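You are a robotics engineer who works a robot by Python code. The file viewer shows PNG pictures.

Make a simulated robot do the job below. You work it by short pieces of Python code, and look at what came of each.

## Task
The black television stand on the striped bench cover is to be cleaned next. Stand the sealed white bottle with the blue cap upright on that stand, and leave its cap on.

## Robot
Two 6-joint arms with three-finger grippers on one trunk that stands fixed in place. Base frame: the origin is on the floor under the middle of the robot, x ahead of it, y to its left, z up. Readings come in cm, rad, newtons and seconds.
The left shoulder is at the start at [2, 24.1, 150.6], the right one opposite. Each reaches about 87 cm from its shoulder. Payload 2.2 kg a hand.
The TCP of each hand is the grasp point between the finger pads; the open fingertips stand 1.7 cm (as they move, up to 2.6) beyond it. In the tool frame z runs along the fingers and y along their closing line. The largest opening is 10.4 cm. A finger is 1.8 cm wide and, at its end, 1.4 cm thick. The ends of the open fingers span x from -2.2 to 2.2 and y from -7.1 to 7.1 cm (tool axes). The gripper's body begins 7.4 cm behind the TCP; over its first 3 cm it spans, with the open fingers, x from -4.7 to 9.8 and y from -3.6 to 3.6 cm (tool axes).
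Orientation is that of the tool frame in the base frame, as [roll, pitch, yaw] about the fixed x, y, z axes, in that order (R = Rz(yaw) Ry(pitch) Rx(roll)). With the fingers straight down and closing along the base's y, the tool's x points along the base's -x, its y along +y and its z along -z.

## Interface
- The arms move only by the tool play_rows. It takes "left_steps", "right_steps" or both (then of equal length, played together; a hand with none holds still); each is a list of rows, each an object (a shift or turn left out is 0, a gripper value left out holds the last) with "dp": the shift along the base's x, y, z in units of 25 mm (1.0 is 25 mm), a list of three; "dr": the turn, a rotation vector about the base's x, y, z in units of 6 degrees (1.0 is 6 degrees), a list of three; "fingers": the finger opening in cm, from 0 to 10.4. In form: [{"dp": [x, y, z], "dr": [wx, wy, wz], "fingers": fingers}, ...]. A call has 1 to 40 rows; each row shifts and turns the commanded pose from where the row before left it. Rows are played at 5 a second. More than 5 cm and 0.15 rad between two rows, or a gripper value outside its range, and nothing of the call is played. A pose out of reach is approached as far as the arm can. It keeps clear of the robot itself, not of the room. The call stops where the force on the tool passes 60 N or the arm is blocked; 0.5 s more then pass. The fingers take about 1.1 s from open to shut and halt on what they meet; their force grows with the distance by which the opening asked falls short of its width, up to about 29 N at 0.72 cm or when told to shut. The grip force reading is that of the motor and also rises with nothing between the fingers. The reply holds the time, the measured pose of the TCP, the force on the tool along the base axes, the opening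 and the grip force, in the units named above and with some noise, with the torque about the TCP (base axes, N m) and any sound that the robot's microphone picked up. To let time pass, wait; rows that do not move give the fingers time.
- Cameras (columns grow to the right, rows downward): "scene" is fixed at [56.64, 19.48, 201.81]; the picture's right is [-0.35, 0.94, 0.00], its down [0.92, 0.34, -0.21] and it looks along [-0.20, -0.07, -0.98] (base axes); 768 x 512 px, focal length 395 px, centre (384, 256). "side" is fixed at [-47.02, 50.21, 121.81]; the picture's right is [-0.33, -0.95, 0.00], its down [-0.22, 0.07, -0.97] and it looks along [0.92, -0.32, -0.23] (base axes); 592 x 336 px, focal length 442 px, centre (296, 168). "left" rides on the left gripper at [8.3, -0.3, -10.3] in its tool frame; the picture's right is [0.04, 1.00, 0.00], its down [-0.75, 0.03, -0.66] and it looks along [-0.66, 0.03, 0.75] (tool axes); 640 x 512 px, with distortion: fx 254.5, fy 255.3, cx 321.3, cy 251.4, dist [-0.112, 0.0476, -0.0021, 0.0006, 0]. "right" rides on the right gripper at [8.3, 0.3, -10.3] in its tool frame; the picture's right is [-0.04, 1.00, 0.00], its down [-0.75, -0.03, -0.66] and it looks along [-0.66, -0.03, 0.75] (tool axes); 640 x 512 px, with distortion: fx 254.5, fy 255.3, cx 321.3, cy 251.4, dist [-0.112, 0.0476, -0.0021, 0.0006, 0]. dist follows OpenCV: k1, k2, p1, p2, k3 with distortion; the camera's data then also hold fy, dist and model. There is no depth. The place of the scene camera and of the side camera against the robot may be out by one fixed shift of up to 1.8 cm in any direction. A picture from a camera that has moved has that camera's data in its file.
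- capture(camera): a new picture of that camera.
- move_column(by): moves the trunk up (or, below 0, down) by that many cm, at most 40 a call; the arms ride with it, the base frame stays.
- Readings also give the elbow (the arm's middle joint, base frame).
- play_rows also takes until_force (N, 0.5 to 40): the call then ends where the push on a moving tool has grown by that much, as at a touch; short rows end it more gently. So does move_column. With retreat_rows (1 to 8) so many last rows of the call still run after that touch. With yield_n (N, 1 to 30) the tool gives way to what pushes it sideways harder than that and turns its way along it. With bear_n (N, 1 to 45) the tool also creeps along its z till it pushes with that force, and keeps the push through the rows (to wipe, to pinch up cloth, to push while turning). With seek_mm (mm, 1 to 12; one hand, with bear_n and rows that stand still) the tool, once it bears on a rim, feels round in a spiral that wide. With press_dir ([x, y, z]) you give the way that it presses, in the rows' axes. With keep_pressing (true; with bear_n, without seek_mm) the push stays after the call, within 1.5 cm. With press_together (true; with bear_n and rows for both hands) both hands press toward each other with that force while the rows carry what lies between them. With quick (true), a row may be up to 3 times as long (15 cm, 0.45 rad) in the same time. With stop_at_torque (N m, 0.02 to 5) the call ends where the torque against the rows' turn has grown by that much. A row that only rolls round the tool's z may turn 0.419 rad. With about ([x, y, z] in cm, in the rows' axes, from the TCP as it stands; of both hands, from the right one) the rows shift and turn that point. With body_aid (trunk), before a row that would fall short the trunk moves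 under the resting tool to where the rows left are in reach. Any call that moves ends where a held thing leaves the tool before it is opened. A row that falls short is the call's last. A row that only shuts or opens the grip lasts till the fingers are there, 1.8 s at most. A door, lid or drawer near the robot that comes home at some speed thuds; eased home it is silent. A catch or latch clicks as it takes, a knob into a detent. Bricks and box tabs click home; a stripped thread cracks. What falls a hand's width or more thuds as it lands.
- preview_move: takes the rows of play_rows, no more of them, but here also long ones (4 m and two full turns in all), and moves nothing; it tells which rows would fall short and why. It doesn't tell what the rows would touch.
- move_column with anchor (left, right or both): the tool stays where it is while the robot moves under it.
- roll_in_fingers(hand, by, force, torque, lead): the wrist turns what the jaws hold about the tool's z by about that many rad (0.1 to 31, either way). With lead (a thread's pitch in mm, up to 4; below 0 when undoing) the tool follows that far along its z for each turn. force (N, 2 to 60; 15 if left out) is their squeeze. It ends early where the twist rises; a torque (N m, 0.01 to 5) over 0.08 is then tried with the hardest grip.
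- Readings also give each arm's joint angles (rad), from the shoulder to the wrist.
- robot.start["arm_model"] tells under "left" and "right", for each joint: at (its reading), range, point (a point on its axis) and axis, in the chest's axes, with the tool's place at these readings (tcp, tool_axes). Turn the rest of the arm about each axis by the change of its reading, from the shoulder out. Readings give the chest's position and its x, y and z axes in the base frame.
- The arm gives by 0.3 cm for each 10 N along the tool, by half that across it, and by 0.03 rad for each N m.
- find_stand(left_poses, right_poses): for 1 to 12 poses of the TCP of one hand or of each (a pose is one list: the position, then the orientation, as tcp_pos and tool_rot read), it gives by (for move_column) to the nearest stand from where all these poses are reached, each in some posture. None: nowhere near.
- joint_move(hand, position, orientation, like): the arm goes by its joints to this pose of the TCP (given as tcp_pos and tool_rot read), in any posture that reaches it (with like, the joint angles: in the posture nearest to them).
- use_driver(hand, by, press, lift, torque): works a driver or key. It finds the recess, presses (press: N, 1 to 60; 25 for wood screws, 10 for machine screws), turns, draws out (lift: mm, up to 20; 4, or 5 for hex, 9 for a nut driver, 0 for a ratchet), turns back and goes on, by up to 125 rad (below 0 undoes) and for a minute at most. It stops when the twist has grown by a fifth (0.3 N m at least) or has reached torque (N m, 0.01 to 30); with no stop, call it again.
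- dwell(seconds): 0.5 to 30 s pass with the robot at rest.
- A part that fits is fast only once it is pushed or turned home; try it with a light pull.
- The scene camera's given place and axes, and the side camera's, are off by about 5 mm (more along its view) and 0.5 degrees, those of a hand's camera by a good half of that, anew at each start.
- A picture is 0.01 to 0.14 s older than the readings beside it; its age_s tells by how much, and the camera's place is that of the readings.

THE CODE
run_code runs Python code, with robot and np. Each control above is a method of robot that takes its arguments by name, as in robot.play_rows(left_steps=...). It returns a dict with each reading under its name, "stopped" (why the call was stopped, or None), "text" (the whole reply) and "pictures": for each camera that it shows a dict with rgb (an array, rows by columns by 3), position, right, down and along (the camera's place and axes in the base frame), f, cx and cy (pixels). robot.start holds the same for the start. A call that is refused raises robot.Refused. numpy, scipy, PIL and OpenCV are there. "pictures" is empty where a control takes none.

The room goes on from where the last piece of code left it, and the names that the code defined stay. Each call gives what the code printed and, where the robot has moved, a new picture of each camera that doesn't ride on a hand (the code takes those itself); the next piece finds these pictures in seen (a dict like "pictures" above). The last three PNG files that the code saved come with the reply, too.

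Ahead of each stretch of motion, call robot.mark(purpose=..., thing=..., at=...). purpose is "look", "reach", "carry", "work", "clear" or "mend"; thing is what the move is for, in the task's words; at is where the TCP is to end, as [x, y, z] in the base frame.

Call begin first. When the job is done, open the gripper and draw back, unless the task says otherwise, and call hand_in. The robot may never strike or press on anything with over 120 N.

Request:
begin()

```text
The code runs in /workdir/runs/start0.
t: 0.0
left_tcp_pos: [40.52, 48.77, 118.56]
left_tool_rot: [-3.141, -0.001, -3.141]
left_wrist_force: [0.0, -0.1, -0.3]
left_ft_torque: [0.03, 0.01, 0.0]
left_grip_width: 10.41
left_grip_force: 0.1
left_joint angles: [0.239, 0.902, 0.0, 1.759, 0.948, -1.923, 0.157]
left_elbow: [9.68, 50.92, 130.64]
right_tcp_pos: [51.56, -24.05, 111.82]
right_tool_rot: [3.14, -0.001, 3.141]
right_wrist_force: [0.2, 0.0, -0.5]
right_ft_torque: [-0.03, 0.01, 0.0]
right_grip_width: 10.37
right_grip_force: 0.1
right_joint angles: [0.515, 0.0, 0.0, 1.497, 0.0, -2.011, 0.0]
right_elbow: [21.53, -24.18, 122.35]
trunk travel left (down, up): [-69.8, 4.4]
chest position: [0.09, 0.03, 150.62]
chest axes: [[1.0, 0.0, -0.0008], [0.0, 1.0, -0.0002], [0.0008, 0.0002, 1.0]]
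at 0 s; pictures: scene, side
```

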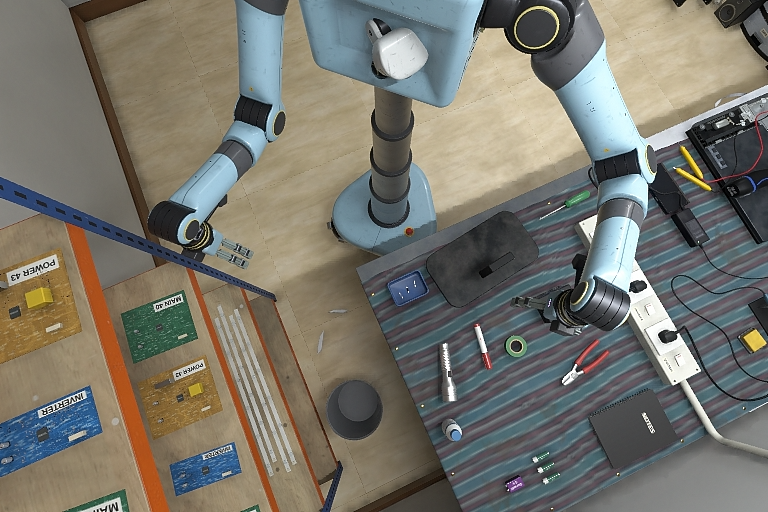

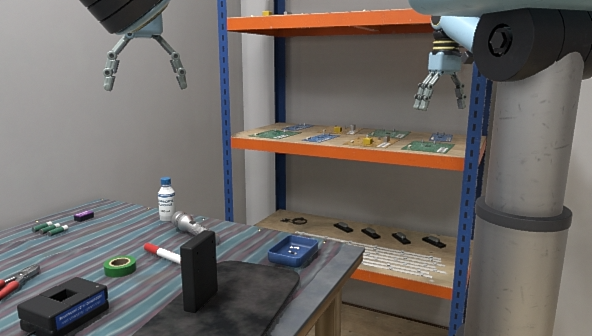

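```python
from PIL import Image
import cv2
print(robot.start.keys())
P={}
for c in ['scene','side','left','right']:
    r=robot.capture(camera=c)
    P[c]=r['pictures'][c]
    print(c,{k:v for k,v in P[c].items() if k!='rgb'})
    Image.fromarray(P[c]['rgb']).save(f'{c}0.png')
def crop(p,x0,y0,x1,y1,s,name):
    im=Image.fromarray(p['rgb'] if isinstance(p,dict) else p).crop((x0,y0,x1,y1)).resize(((x1-x0)*s,(y1-y0)*s),Image.BICUBIC)
    im.save(name)
crop(P['scene'],350,180,640,500,4,'a.png')
crop(P['side'],120,160,380,336,5,'b.png')
crop(P['left'],0,0,640,512,2,'c.png')
print(robot.start['arm_model'])
```

```text
dict_keys(['stopped', 'text', 't', 'left_tcp_pos', 'left_tool_rot', 'left_wrist_force', 'left_ft_torque', 'left_grip_width', 'left_grip_force', 'left_joint angles', 'left_elbow', 'right_tcp_pos', 'right_tool_rot', 'right_wrist_force', 'right_ft_torque', 'right_grip_width', 'right_grip_force', 'right_joint angles', 'right_elbow', 'trunk travel left (down, up)', 'chest position', 'chest axes', 'pictures', 'arm_model'])
scene {'position': array([ 56.64,  19.48, 201.81]), 'right': array([-0.3485,  0.9373,  0.    ]), 'down': array([ 0.9163,  0.3407, -0.2104]), 'along': array([-0.1972, -0.0733, -0.9776]), 'f': 395.0, 'cx': 384.0, 'cy': 256.0, 'age_s': 0.109}
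side {'position': array([-47.02,  50.21, 121.81]), 'right': array([-0.325 , -0.9457,  0.    ]), 'down': array([-0.2167,  0.0745, -0.9734]), 'along': array([ 0.9205, -0.3164, -0.2291]), 'f': 441.7, 'cx': 296.0, 'cy': 168.0, 'age_s': 0.087}
left {'position': array([ 32.18,  48.6 , 128.95]), 'right': array([-4.100e-02,  9.992e-01,  6.000e-04]), 'down': array([0.7542, 0.0305, 0.656 ]), 'along': array([ 0.6555,  0.0273, -0.7548]), 'f': 254.5, 'cx': 321.3, 'cy': 251.4, 'fy': 255.3, 'dist': array([-0.112 ,  0.0476, -0.0021,  0.0006,  0.    ]), 'model': 'radial', 'age_s': 0.086}
right {'position': array([ 43.17, -23.6 , 121.87]), 'right': array([4.010e-02, 9.992e-01, 2.000e-04]), 'down': array([ 0.7532, -0.0303,  0.6571]), 'along': array([ 0.6565, -0.0262, -0.7538]), 'f': 254.5, 'cx': 321.3, 'cy': 251.4, 'fy': 255.3, 'dist': array([-0.112 ,  0.0476, -0.0021,  0.0006,  0.    ]), 'model': 'radial', 'age_s': 0.099}
{'left': {'at': [0.23928, 0.90234, 0.0, 1.75929, 0.94824, -1.92318, 0.15725], 'range': [[-1.15192, 2.96706], [-0.40143, 2.56563], [0.0, 0.0], [0.03491, 2.51327], [-2.86234, 2.86234], [-2.00713, 2.00713], [-3.00197, 3.00197]], 'point': [[1.95, 17.0, 0.03], [1.95, 24.09, 0.03], [3.46, 32.18, -6.17], [9.95, 51.03, -19.91], [20.34, 51.89, -18.06], [40.3, 48.72, -10.61], [40.31, 48.72, -16.11]], 'axis': [[0.0, -1.0, -0.0002], [0.9714, 0.0, 0.2374], [0.0, 0.0, 0.0], [0.1863, -0.6196, -0.7625], [-0.9267, 0.1471, -0.3459], [-0.1566, -0.9877, -0.0003], [-0.0008, -0.0002, 1.0]], 'slides': [False, False, False, False, False, False, False], 'tcp': [40.32, 48.72, -31.83], 'tool_axes': [[-1.0, 0.0, -0.0008], [0.0, 1.0, 0.0002], [0.0008, 0.0002, -1.0]]}, 'right': {'at': [0.51417, 0.0, 0.0, 1.49679, 0.0, -2.0101, 0.0], 'range': [[-1.15192, 2.96706], [-0.40143, 2.56563], [0.0, 0.0], [0.03491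, 2.51327], [-2.86234, 2.86234], [-2.00713, 2.00713], [-3.00197, 3.00197]], 'point': [[1.95, -17.05, 0.02], [1.95, -24.14, 0.02], [7.01, -24.14, -8.94], [21.48, -24.14, -28.36], [31.95, -24.14, -26.79], [51.44, -24.14, -17.61], [51.44, -24.14, -23.11]], 'axis': [[0.0, -1.0, -0.0002], [-0.8706, 0.0001, -0.4921], [0.0, 0.0, 0.0], [0.0, -1.0, -0.0002], [0.9046, -0.0001, 0.4263], [0.0, -1.0, -0.0001], [0.0012, 0.0001, -1.0]], 'slides': [False, False, False, False, False, False, False], 'tcp': [51.46, -24.14, -38.82], 'tool_axes': [[-1.0, 0.0, -0.0012], [0.0, 1.0, 0.0001], [0.0012, 0.0001, -1.0]]}}
at 0 s; pictures: a.png, b.png, c.png
```

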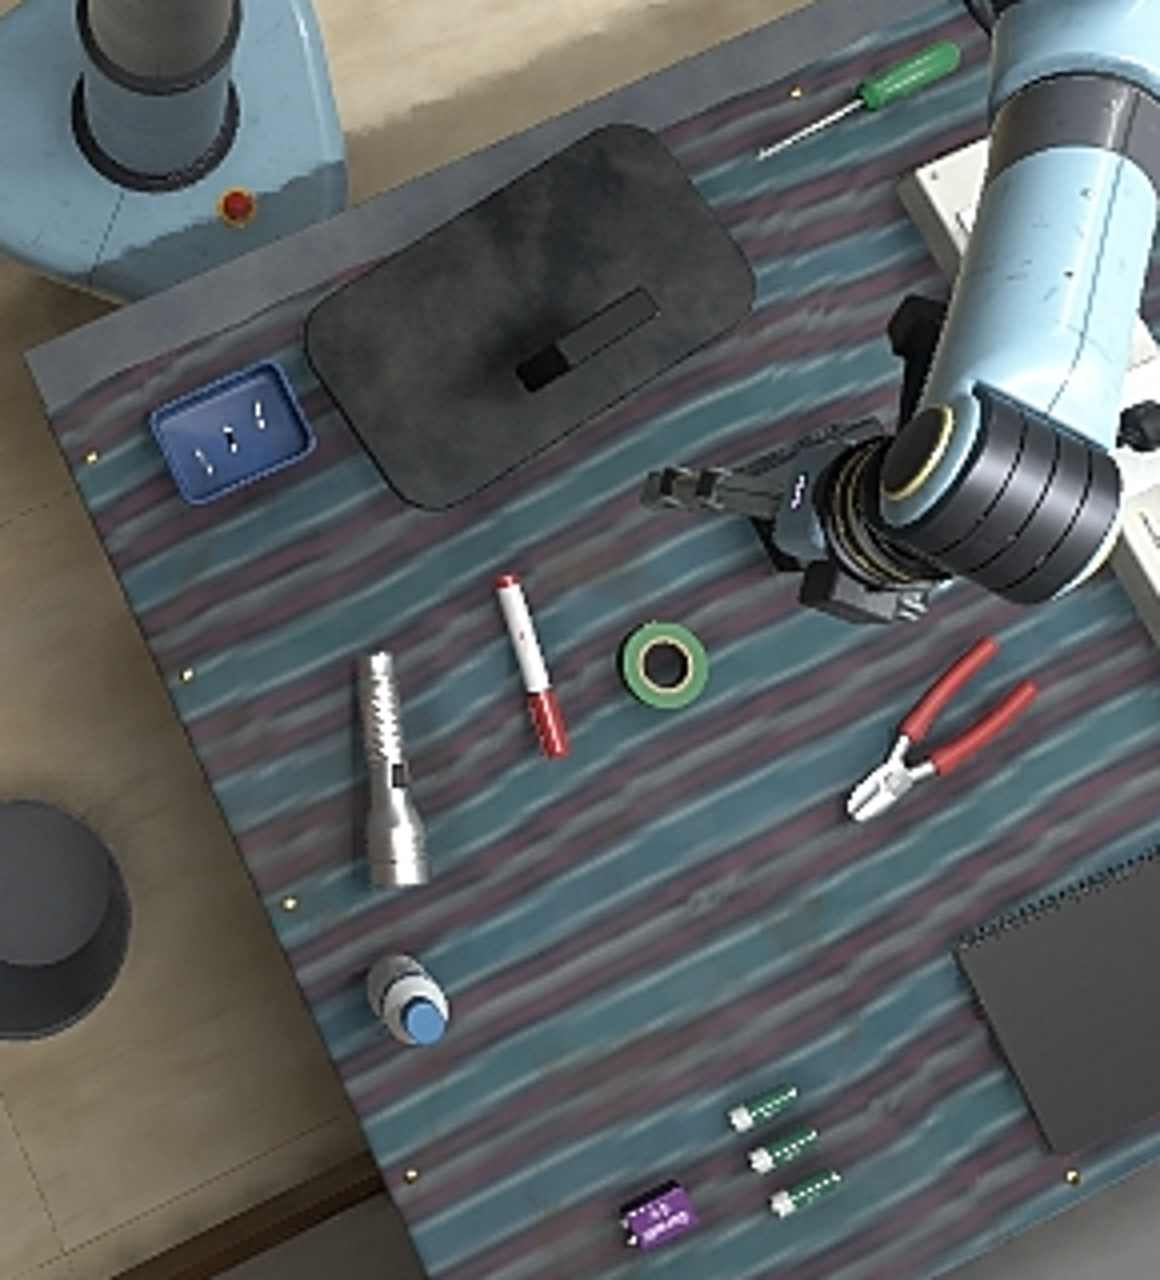

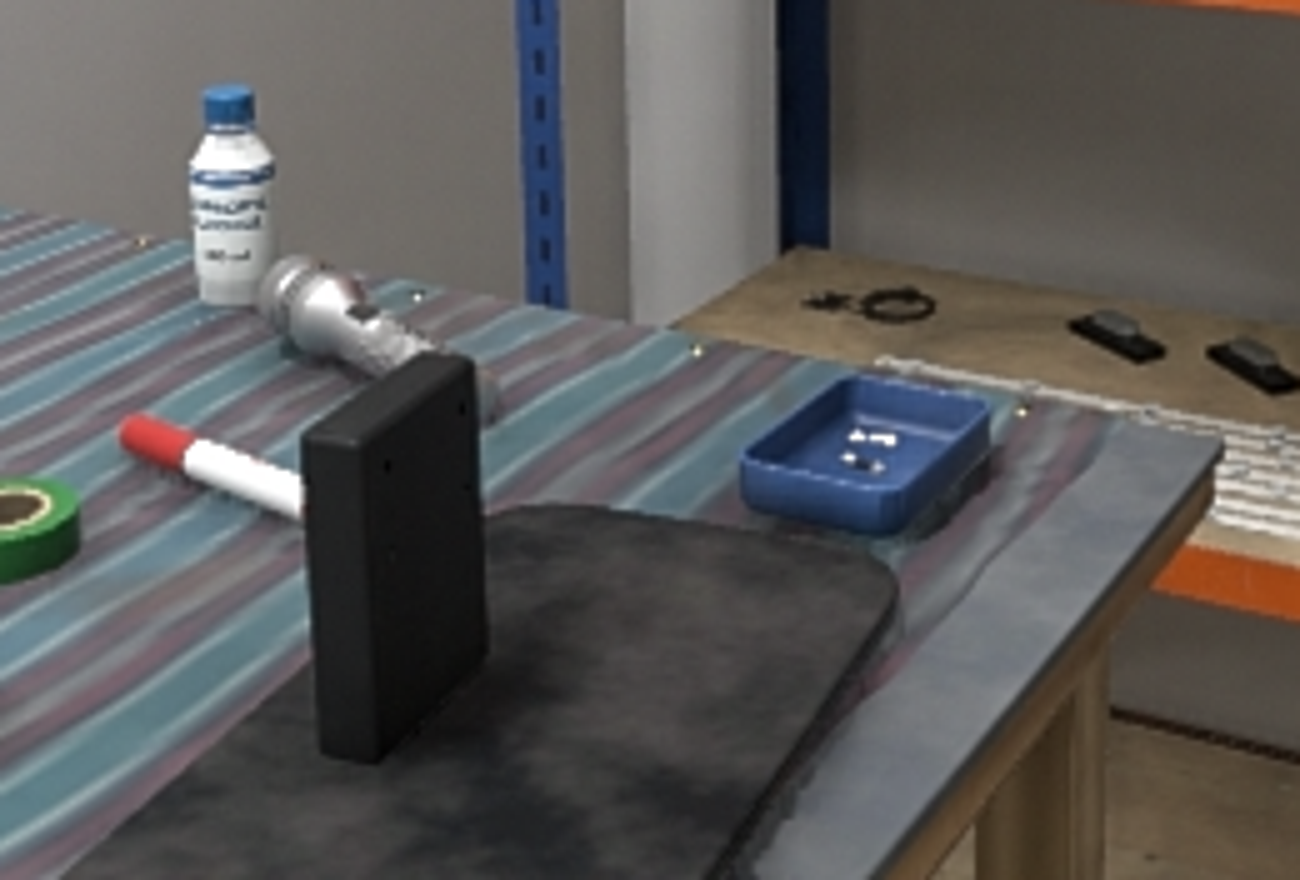

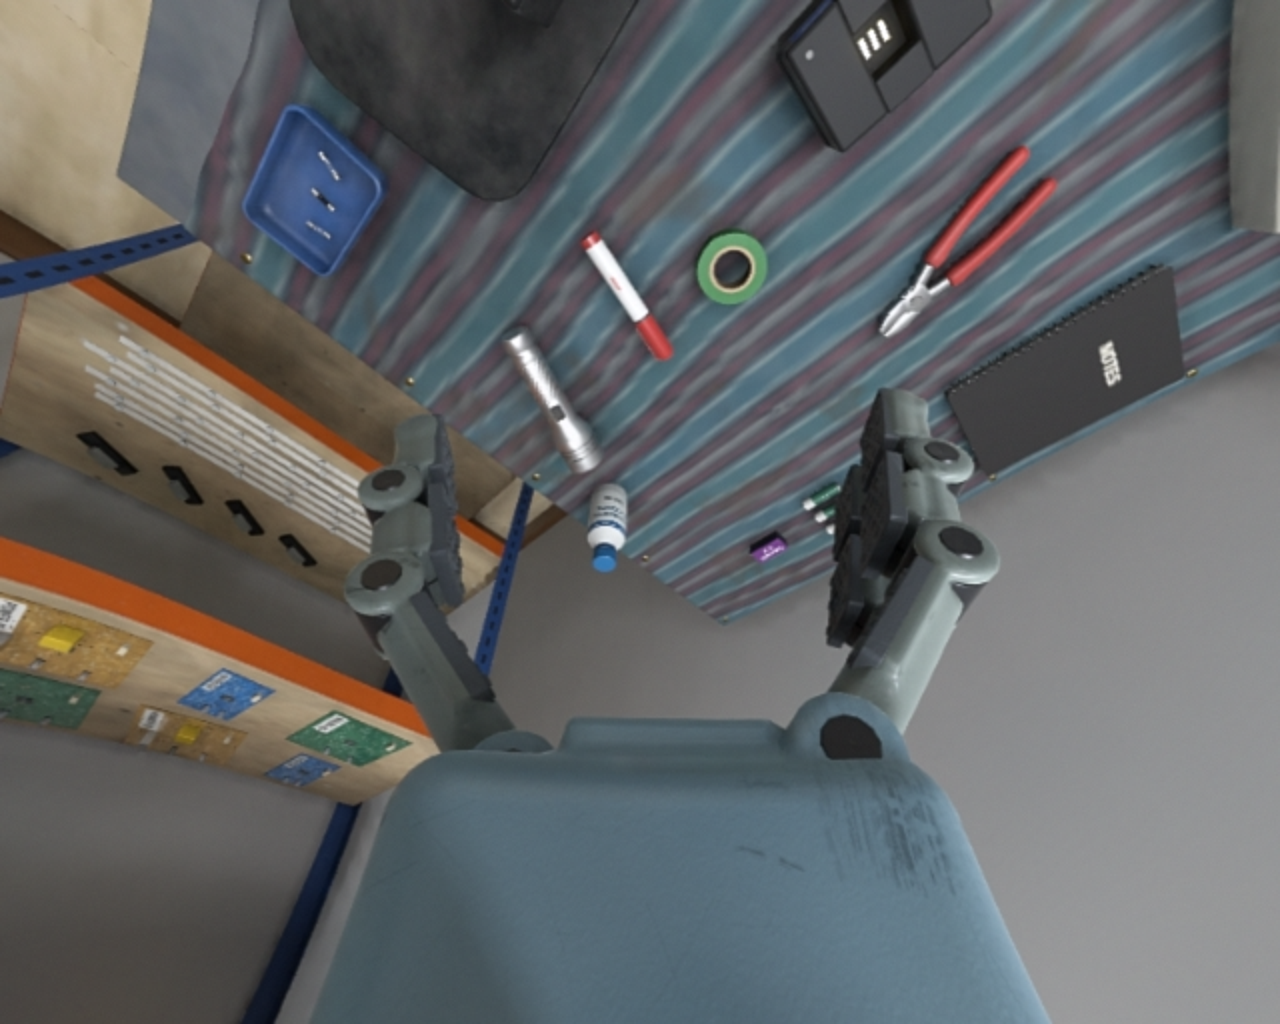

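```python
def ray(p,u,v):
    if 'dist' in p:
        K=np.array([[p['f'],0,p['cx']],[0,p['fy'],p['cy']],[0,0,1]])
        xy=cv2.undistortPointsIter(np.array([[[u,v]]],float),K,np.array(p['dist']),None,None,(cv2.TERM_CRITERIA_COUNT|cv2.TERM_CRITERIA_EPS,100,1e-9))[0,0]
    else: xy=((u-p['cx'])/p['f'],(v-p['cy'])/p['f'])
    d=p['along']+xy[0]*p['right']+xy[1]*p['down']
    return np.array(p['position']),d/np.linalg.norm(d)
def tri(obs):
    A=np.zeros((3,3));b=np.zeros(3);rs=[]
    for p,u,v in obs:
        o,d=ray(p,u,v);M=np.eye(3)-np.outer(d,d);A+=M;b+=M@o;rs.append((o,M))
    X=np.linalg.solve(A,b)
    return X.round(2),[round(float(np.linalg.norm(M@(X-o))),2) for o,M in rs]
def onz(p,u,v,z):
    o,d=ray(p,u,v);return (o+d*(z-o[2])/d[2]).round(2)
def proj(p,X):
    X=np.array(X,float)-p['position'];x=X@p['right']/(X@p['along']);y=X@p['down']/(X@p['along'])
    if 'dist' in p:
        k1,k2,p1,p2,k3=p['dist'];r2=x*x+y*y;k=1+k1*r2+k2*r2*r2
        x,y=x*k+2*p1*x*y+p2*(r2+2*x*x),y*k+p1*(r2+2*y*y)+2*p2*x*y
        return np.array([p['f']*x+p['cx'],p['fy']*y+p['cy']])
    return np.array([p['f']*x+p['cx'],p['f']*y+p['cy']])
S=lambda u,v:(P['scene'],u/4+350,v/4+180)
D=lambda u,v:(P['side'],u/5+120,v/5+160)
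L=lambda u,v:(P['left'],u/2,v/2)
pts={'cap':[S(424,1022),D(229,90),L(604,563)],
'corner':[S(25,355),D(1222,439),L(118,176)],
'pin1':[S(92,457),D(1022,410),L(247,258)],
'pin2':[S(187,675),D(697,350),L(410,381)],
'pin3':[S(290,904),D(418,295),L(537,477)],
'pin4':[S(411,1175),D(143,241),L(646,558)],
'tape':[S(665,665),D(10,500),L(732,268)],
}
for k,o in pts.items():
    print(k,tri(o),'SD',tri(o[:2]),'SL',tri([o[0],o[2]]),'DL',tri(o[1:]))
print('post top', tri([S(643,289),D(360,440)]), tri([S(659,315),D(303,435)]), tri([S(556,343),D(472,360)]),tri([S(571,369),D(420,352)]))
print('post base', tri([S(516,366),D(488,660)]))
crop(P['left'],270,220,340,300,12,'a.png')
crop(P['side'],145,170,190,230,16,'b.png')
crop(P['scene'],430,410,475,450,20,'c.png')
```

```text
cap (array([72.71, 45.81, 92.05]), [0.52, 0.15, 0.37]) SD (array([72.61, 45.64, 92.02]), [0.33, 0.33]) SL (array([72.71, 45.74, 92.01]), [0.45, 0.45]) DL (array([72.97, 46.04, 92.01]), [0.1, 0.1])
corner (array([39.47,  3.66, 79.68]), [0.59, 0.2, 0.72]) SD (array([38.94,  3.66, 79.92]), [0.06, 0.06]) SL (array([39.51,  3.85, 79.86]), [0.64, 0.64]) DL (array([40.2 ,  3.23, 79.16]), [0.24, 0.24])
pin1 (array([45.21, 11.5 , 79.98]), [0.64, 0.24, 0.79]) SD (array([44.62, 11.44, 80.18]), [0.05, 0.05]) SL (array([45.23, 11.74, 80.33]), [0.7, 0.7]) DL (array([46.11, 11.08, 79.36]), [0.26, 0.26])
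pin2 (array([57.88, 24.22, 80.03]), [0.57, 0.06, 0.61]) SD (array([57.49, 24.06, 80.1 ]), [0.21, 0.21]) SL (array([57.85, 24.27, 80.24]), [0.58, 0.58]) DL (array([58.64, 24.16, 79.6 ]), [0.18, 0.18])
pin3 (array([70.38, 36.87, 80.27]), [0.54, 0.08, 0.61]) SD (array([70.1 , 36.64, 80.25]), [0.21, 0.21]) SL (array([70.32, 36.9 , 80.48]), [0.57, 0.57]) DL (array([71.18, 36.97, 79.87]), [0.25, 0.25])
pin4 (array([84.22, 50.85, 80.46]), [0.55, 0.14, 0.42]) SD (array([84.13, 50.65, 80.43]), [0.35, 0.35]) SL (array([84.22, 50.79, 80.43]), [0.48, 0.48]) DL (array([84.46, 51.12, 80.43]), [0.13, 0.13])
tape (array([44.72, 56.77, 82.42]), [0.33, 0.08, 0.38]) SD (array([44.47, 56.65, 82.4 ]), [0.1, 0.1]) SL (array([44.66, 56.56, 83.33]), [0.31, 0.31]) DL (array([45.08, 56.92, 82.2 ]), [0.14, 0.14])
post top (array([21.18, 44.5 , 92.94]), [0.0, 0.0]) (array([22.55, 46.16, 92.79]), [0.02, 0.02]) (array([27.04, 39.95, 92.92]), [0.05, 0.05]) (array([28.44, 41.53, 92.9 ]), [0.1, 0.1])
post base (array([26.73, 39.82, 81.39]), [0.13, 0.13])
at 0 s; pictures: a.png, b.png, c.png
```

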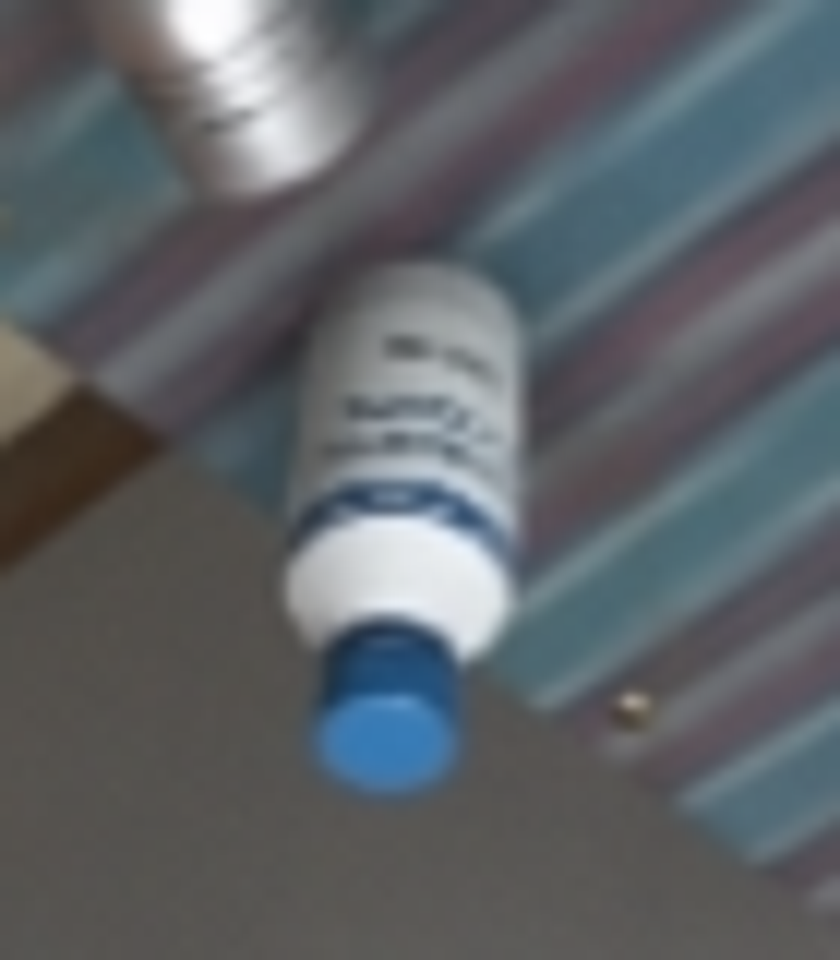

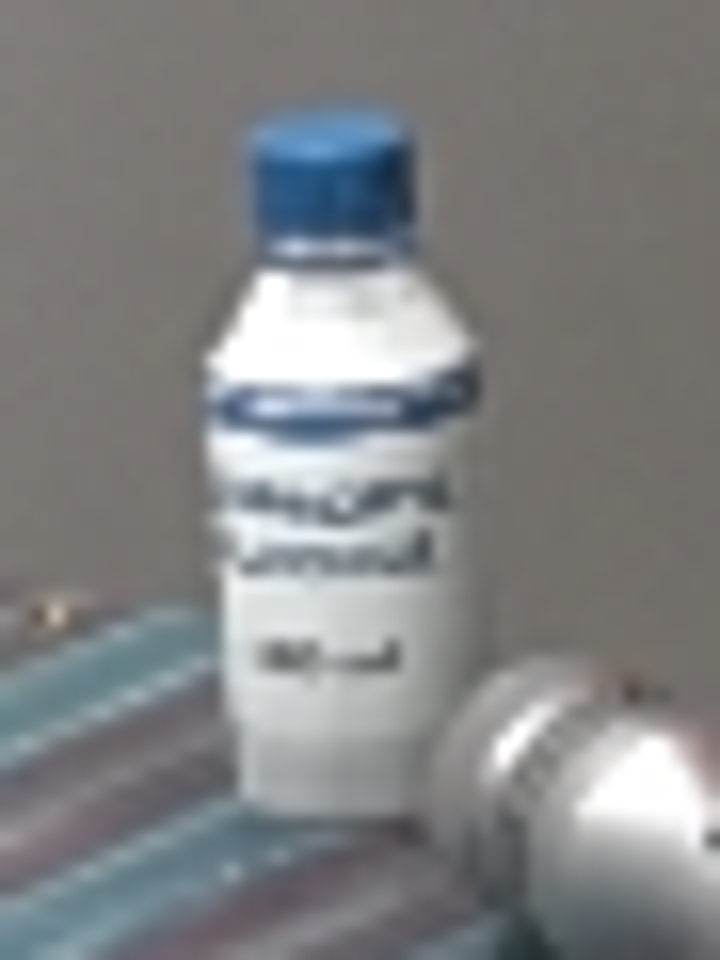

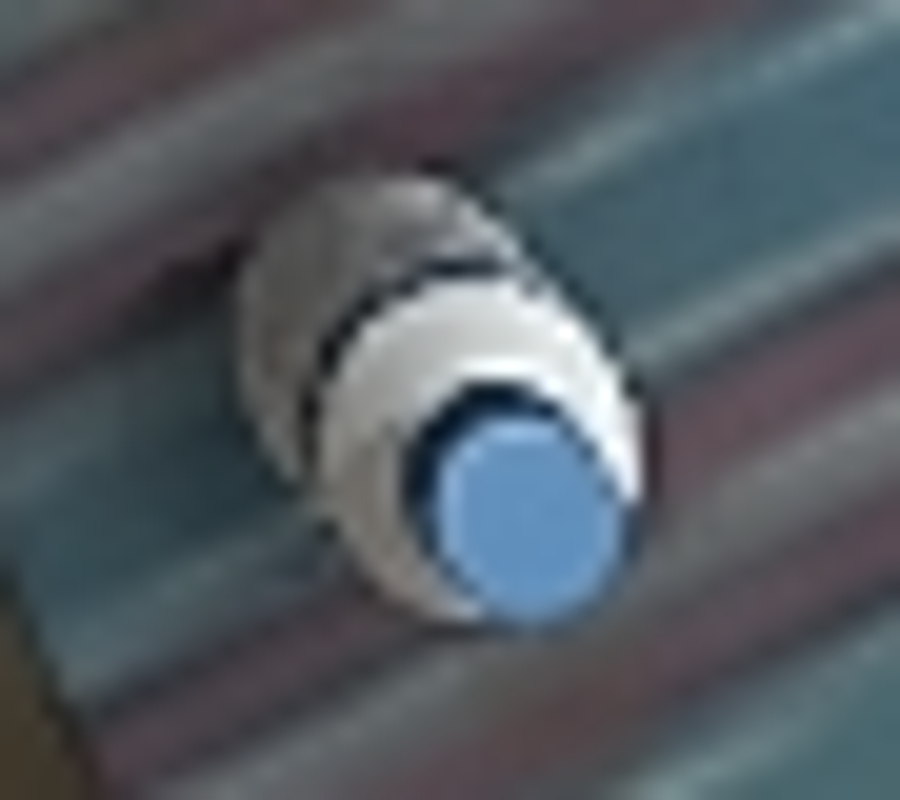

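```python
for uv in [(305,340),(325,302),(590,132),(630,126),(660,145),(750,265),(755,300),(735,330),(470,502),(435,510),(400,490),(315,375)]:
    print('plate',onz(*S(*uv),81.3))
print('tray',[onz(*S(*uv),82.5) for uv in [(150,415),(280,360),(318,445),(190,505)]])
print('torch',onz(*S(378,655),81.5),onz(*S(400,885),82))
print('shelf post floor',onz(P['scene'],275,298,0), onz(P['scene'],338,465,0))
print('shelf mid front',tri([(P['scene'],187,268),(P['side'],465,160)]))
for z in [60,80,95,100,130,135]:
    print(z,onz(P['scene'],187,268,z),onz(P['scene'],268,512,z),onz(P['scene'],70,225,z),onz(P['scene'],152,512,z))
crop(P['right'],0,0,640,512,2,'a.png')
crop(P['scene'],0,0,768,512,2,'b.png')
crop(P['side'],0,0,592,336,2,'c.png')
```

```text
plate [30.44 23.74 81.3 ]
plate [27.04 24.21 81.3 ]
plate [ 6.52 39.54 81.3 ]
plate [ 4.92 42.39 81.3 ]
plate [ 5.61 45.09 81.3 ]
plate [12.61 54.49 81.3 ]
plate [15.19 55.62 81.3 ]
plate [18.04 54.81 81.3 ]
plate [37.91 39.59 81.3 ]
plate [39.41 37.29 81.3 ]
plate [38.9  34.32 81.3 ]
plate [32.77 25.36 81.3 ]
tray [array([40.3 , 14.54, 82.5 ]), array([32.84, 22.41, 82.5 ]), array([38.01, 27.27, 82.5 ]), array([45.65, 19.73, 82.5 ])]
torch [51.12 36.62 81.5 ] [65.9  43.17 82.  ]
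shelf post floor [ 55.91 -40.2    0.  ] [117.47  19.08   0.  ]
shelf mid front (array([ 57.17, -38.39,  94.29]), [0.09, 0.09])
60 [ 57.28 -56.96  60.  ] [120.16   3.22  60.  ] [  57.81 -105.22   60.  ] [133.19 -31.82  60.  ]
80 [ 57.19 -46.18  80.  ] [111.2    5.51  80.  ] [ 57.64 -87.63  80.  ] [122.4  -24.59  80.  ]
95 [ 57.12 -38.1   95.  ] [104.49   7.23  95.  ] [ 57.52 -74.44  95.  ] [114.3  -19.16  95.  ]
100 [ 57.1 -35.4 100. ] [102.25   7.8  100.  ] [ 57.48 -70.05 100.  ] [111.6  -17.35 100.  ]
130 [ 56.96 -19.23 130.  ] [ 88.81  11.24 130.  ] [ 57.23 -43.67 130.  ] [ 95.4  -6.5 130. ]
135 [ 56.94 -16.53 135.  ] [ 86.57  11.82 135.  ] [ 57.19 -39.27 135.  ] [ 92.71  -4.69 135.  ]
at 0 s; pictures: a.png, b.png, c.png
```

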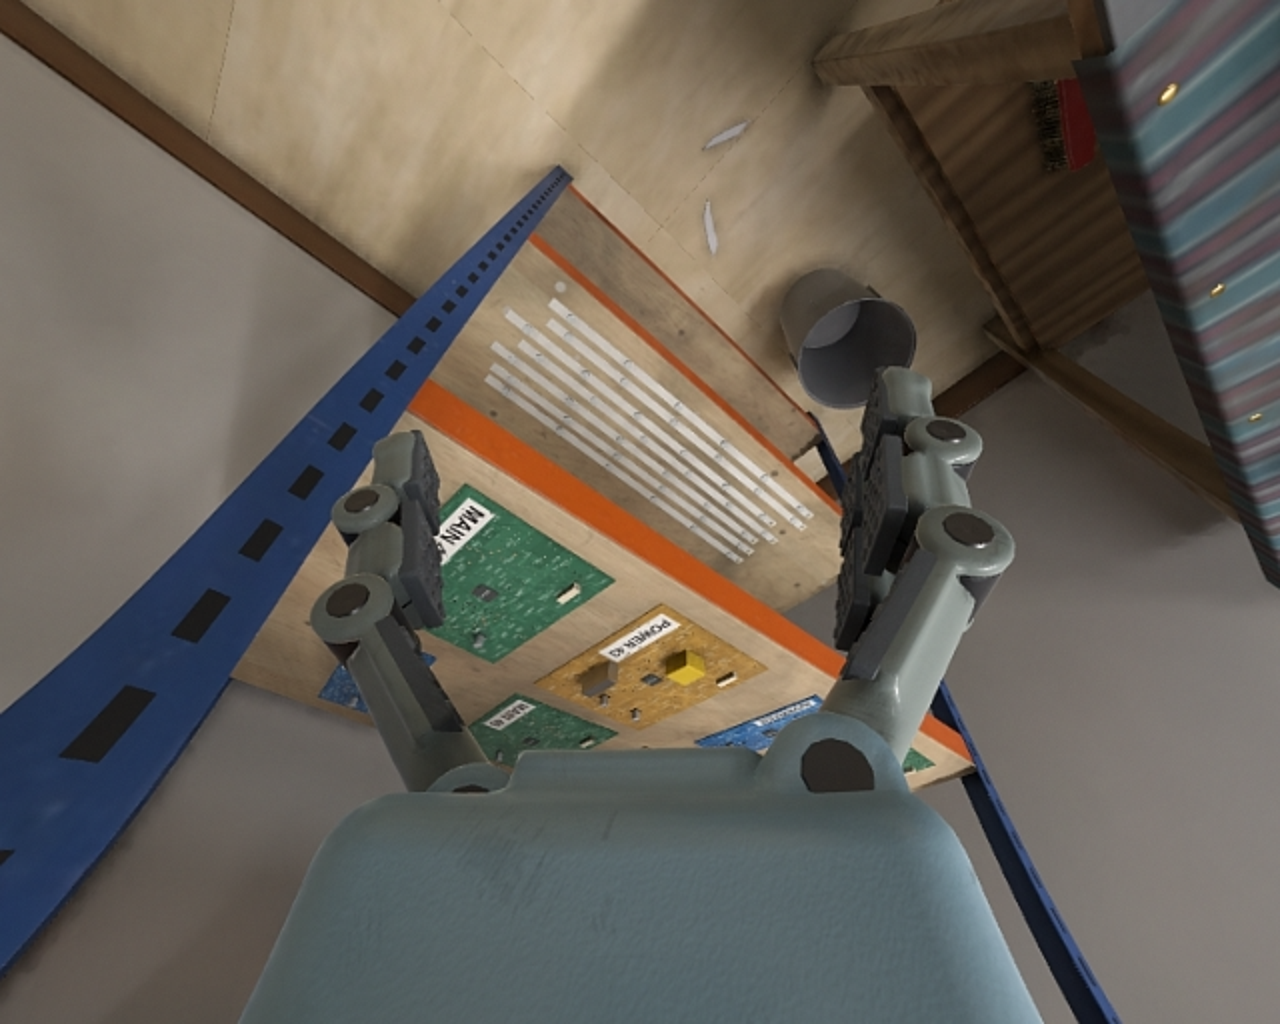

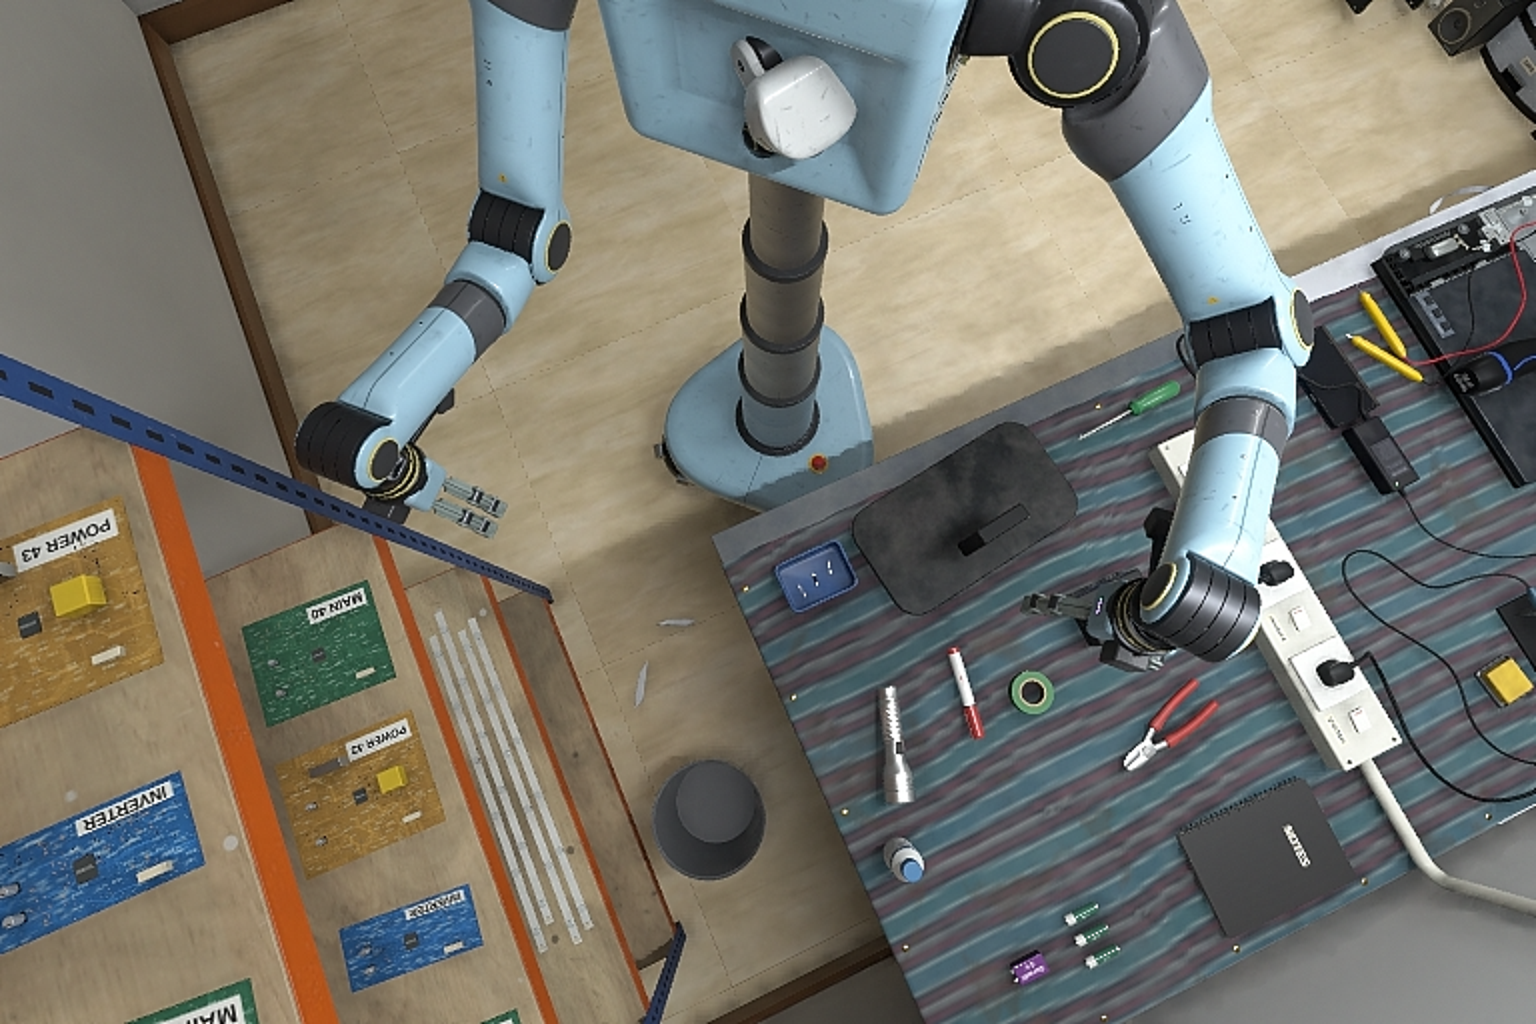

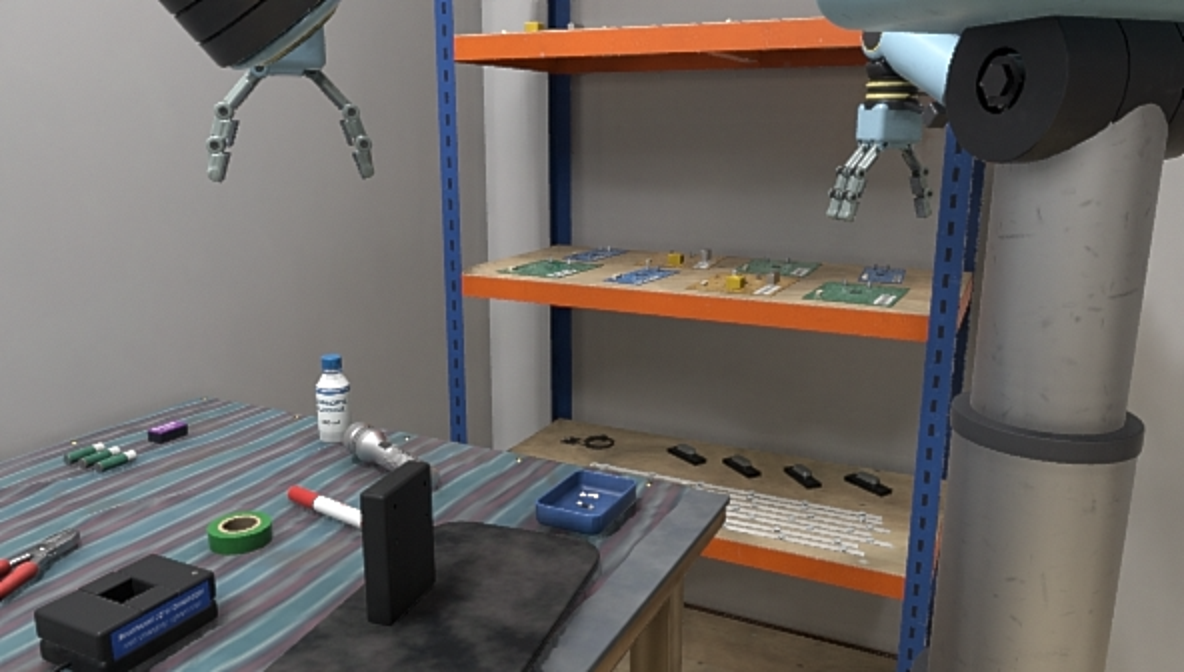

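```python
from scipy.spatial.transform import Rotation as Rot, Slerp
from scipy.optimize import least_squares
AM=robot.start['arm_model']['left']
def fk(q):
    R=np.eye(3);t=np.zeros(3);ps=[]
    for i in range(7):
        a=np.array(AM['axis'][i]);p=np.array(AM['point'][i]);ps.append(R@p+t)
        if np.linalg.norm(a)<.5: continue
        Ri=Rot.from_rotvec(a/np.linalg.norm(a)*(q[i]-AM['at'][i])).as_matrix()
        t=R@(p-Ri@p)+t;R=R@Ri
    return R@np.array(AM['tcp'])+t,R@np.array(AM['tool_axes']).T,np.array(ps)
idx=[0,1,3,4,5,6]
lo=np.array(AM['range'])[idx,0];hi=np.array(AM['range'])[idx,1]
def ik(p,R,cz,q0):
    p=np.array(p)-[0.09,0.03,cz]
    def f(x):
        q=np.zeros(7);q[idx]=x;a,b,_=fk(q)
        return np.r_[a-p,20*Rot.from_matrix(b@R.T).as_rotvec()]
    s=least_squares(f,np.clip(np.array(q0)[idx],lo+1e-3,hi-1e-3),bounds=(lo,hi))
    q=np.zeros(7);q[idx]=s.x
    return q,np.linalg.norm(s.fun),fk(q)[2]+[0.09,0.03,cz]
R0=np.diag([-1.,1,-1])
def ori(th,psi): return Rot.from_euler('z',psi,degrees=True).as_matrix()@Rot.from_euler('y',-th,degrees=True).as_matrix()@R0
rpy=lambda R:Rot.from_matrix(R).as_euler('xyz')
np.set_printoptions(precision=2,suppress=True,linewidth=160)
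q0=robot.start['left_joint angles']
for th in [30,35,40,45]:
  for dz in [-20,-25,-30]:
    q,e,ps=ik([72.8,45.8,86.5],ori(th,10),150.6+dz,q0);print('G',th,dz,q,round(e,2),ps[3])
  print(robot.find_stand(left_poses=[[72.8,45.8,86.5,*rpy(ori(th,10))]])['text'])
  print(robot.find_stand(left_poses=[[72.8,45.8,86.5,*rpy(ori(th,10))],[29.6,32.5,87.8,*rpy(ori(th,10))]])['text'])
  for dz in [-10,-15,-20,-25,-30]:
    q,e,ps=ik([29.6,32.5,87.8],ori(th,10),150.6+dz,q0);print('  P',th,dz,q,round(e,2),ps[3])
crop(P['scene'],130,170,290,290,7,'a.png')
crop(P['scene'],500,230,660,350,7,'b.png')
crop(P['side'],390,0,510,130,7,'c.png')
```

```text
G 30 -20 [ 1.06  0.29  0.    0.18  0.24 -0.7  -0.18] 1.88 [ 32.24  34.   117.29]
G 30 -25 [ 1.14  0.3   0.    0.18  0.21 -0.82 -0.17] 0.41 [ 33.13  34.33 114.83]
G 30 -30 [ 1.06  0.32  0.    0.51  0.21 -1.07 -0.12] 0.0 [ 31.95  34.85 107.3 ]
by: -60.0
by: None
  P 30 -10 [-0.54  0.3   0.    2.07  0.08 -1.02  0.38] 0.0 [-12.1   34.38 110.93]
  P 30 -15 [-0.55  0.38  0.    2.23  0.11 -1.16  0.44] 0.0 [-12.03  37.   106.94]
  P 30 -20 [-0.54  0.5   0.    2.37  0.16 -1.3   0.54] 0.0 [-10.99  40.47 103.24]
  P 30 -25 [-0.51  0.65  0.    2.5   0.25 -1.43  0.68] 0.0 [ -8.69  44.94 100.36]
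  P 30 -30 [-0.38  0.86  0.    2.51  0.49 -1.52  0.82] 2.69 [-3.42 50.15 98.72]
G 35 -20 [ 1.04  0.29  0.    0.18  0.27 -0.62 -0.2 ] 1.04 [ 31.98  34.05 116.76]
G 35 -25 [ 0.98  0.31  0.    0.46  0.25 -0.86 -0.14] 0.0 [ 30.94  34.6  110.07]
G 35 -30 [ 0.94  0.33  0.    0.69  0.24 -1.05 -0.09] 0.0 [ 30.14  35.19 104.04]
by: -60.0
by: None
  P 35 -10 [-0.58  0.29  0.    2.06  0.01 -0.89  0.4 ] 0.0 [-13.41  33.86 111.41]
  P 35 -15 [-0.6   0.37  0.    2.22  0.04 -1.03  0.46] 0.0 [-13.56  36.41 107.47]
  P 35 -20 [-0.6   0.48  0.    2.37  0.08 -1.17  0.56] 0.0 [-12.74  39.85 103.77]
  P 35 -25 [-0.58  0.63  0.    2.51  0.15 -1.31  0.69] 0.0 [-10.62  44.43 100.84]
  P 35 -30 [-0.47  0.89  0.    2.51  0.37 -1.36  0.86] 3.32 [-5.16 50.71 99.93]
G 40 -20 [ 1.02  0.29  0.    0.18  0.33 -0.54 -0.24] 0.29 [ 31.68  34.09 116.15]
G 40 -25 [ 0.88  0.32  0.    0.63  0.27 -0.83 -0.11] 0.0 [ 29.02  34.85 107.08]
G 40 -30 [ 0.86  0.34  0.    0.81  0.26 -1.   -0.07] 0.0 [ 28.56  35.47 101.79]
by: -60.0
by: None
  P 40 -10 [-0.61  0.27  0.    2.04 -0.06 -0.76  0.43] 0.0 [-14.54  33.26 111.84]
  P 40 -15 [-0.64  0.34  0.    2.21 -0.03 -0.9   0.49] 0.0 [-14.93  35.69 107.96]
  P 40 -20 [-0.66  0.45  0.    2.37 -0.   -1.05  0.57] 0.0 [-14.39  39.03 104.27]
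  P 40 -25 [-0.65  0.6   0.    2.51  0.04 -1.19  0.7 ] 0.0 [-12.55  43.57 101.21]
  P 40 -30 [-0.59  0.87  0.    2.51  0.2  -1.19  0.9 ] 3.63 [ -7.67  50.46 100.65]
G 45 -20 [ 0.89  0.3   0.    0.39  0.35 -0.54 -0.21] 0.0 [ 29.51  34.23 112.45]
G 45 -25 [ 0.8   0.32  0.    0.73  0.29 -0.77 -0.09] 0.0 [ 27.47  35.02 105.09]
G 45 -30 [ 0.79  0.34  0.    0.89  0.28 -0.93 -0.05] 0.0 [ 27.12  35.7  100.04]
by: -60.0
by: None
  P 45 -10 [-0.64  0.25  0.    2.02 -0.14 -0.63  0.49] 0.0 [-15.47  32.61 112.19]
  P 45 -15 [-0.68  0.32  0.    2.19 -0.12 -0.77  0.53] 0.0 [-16.11  34.89 108.39]
  P 45 -20 [-0.7   0.42  0.    2.35 -0.1  -0.91  0.6 ] 0.0 [-15.89  38.04 104.7 ]
  P 45 -25 [-0.7   0.56  0.    2.5  -0.06 -1.07  0.72] 0.0 [-14.41  42.42 101.51]
  P 45 -30 [-0.69  0.79  0.    2.51 -0.02 -1.05  0.92] 3.5 [-10.95  48.61 100.16]
at 0 s; pictures: scene, side, a.png, b.png, c.png
```

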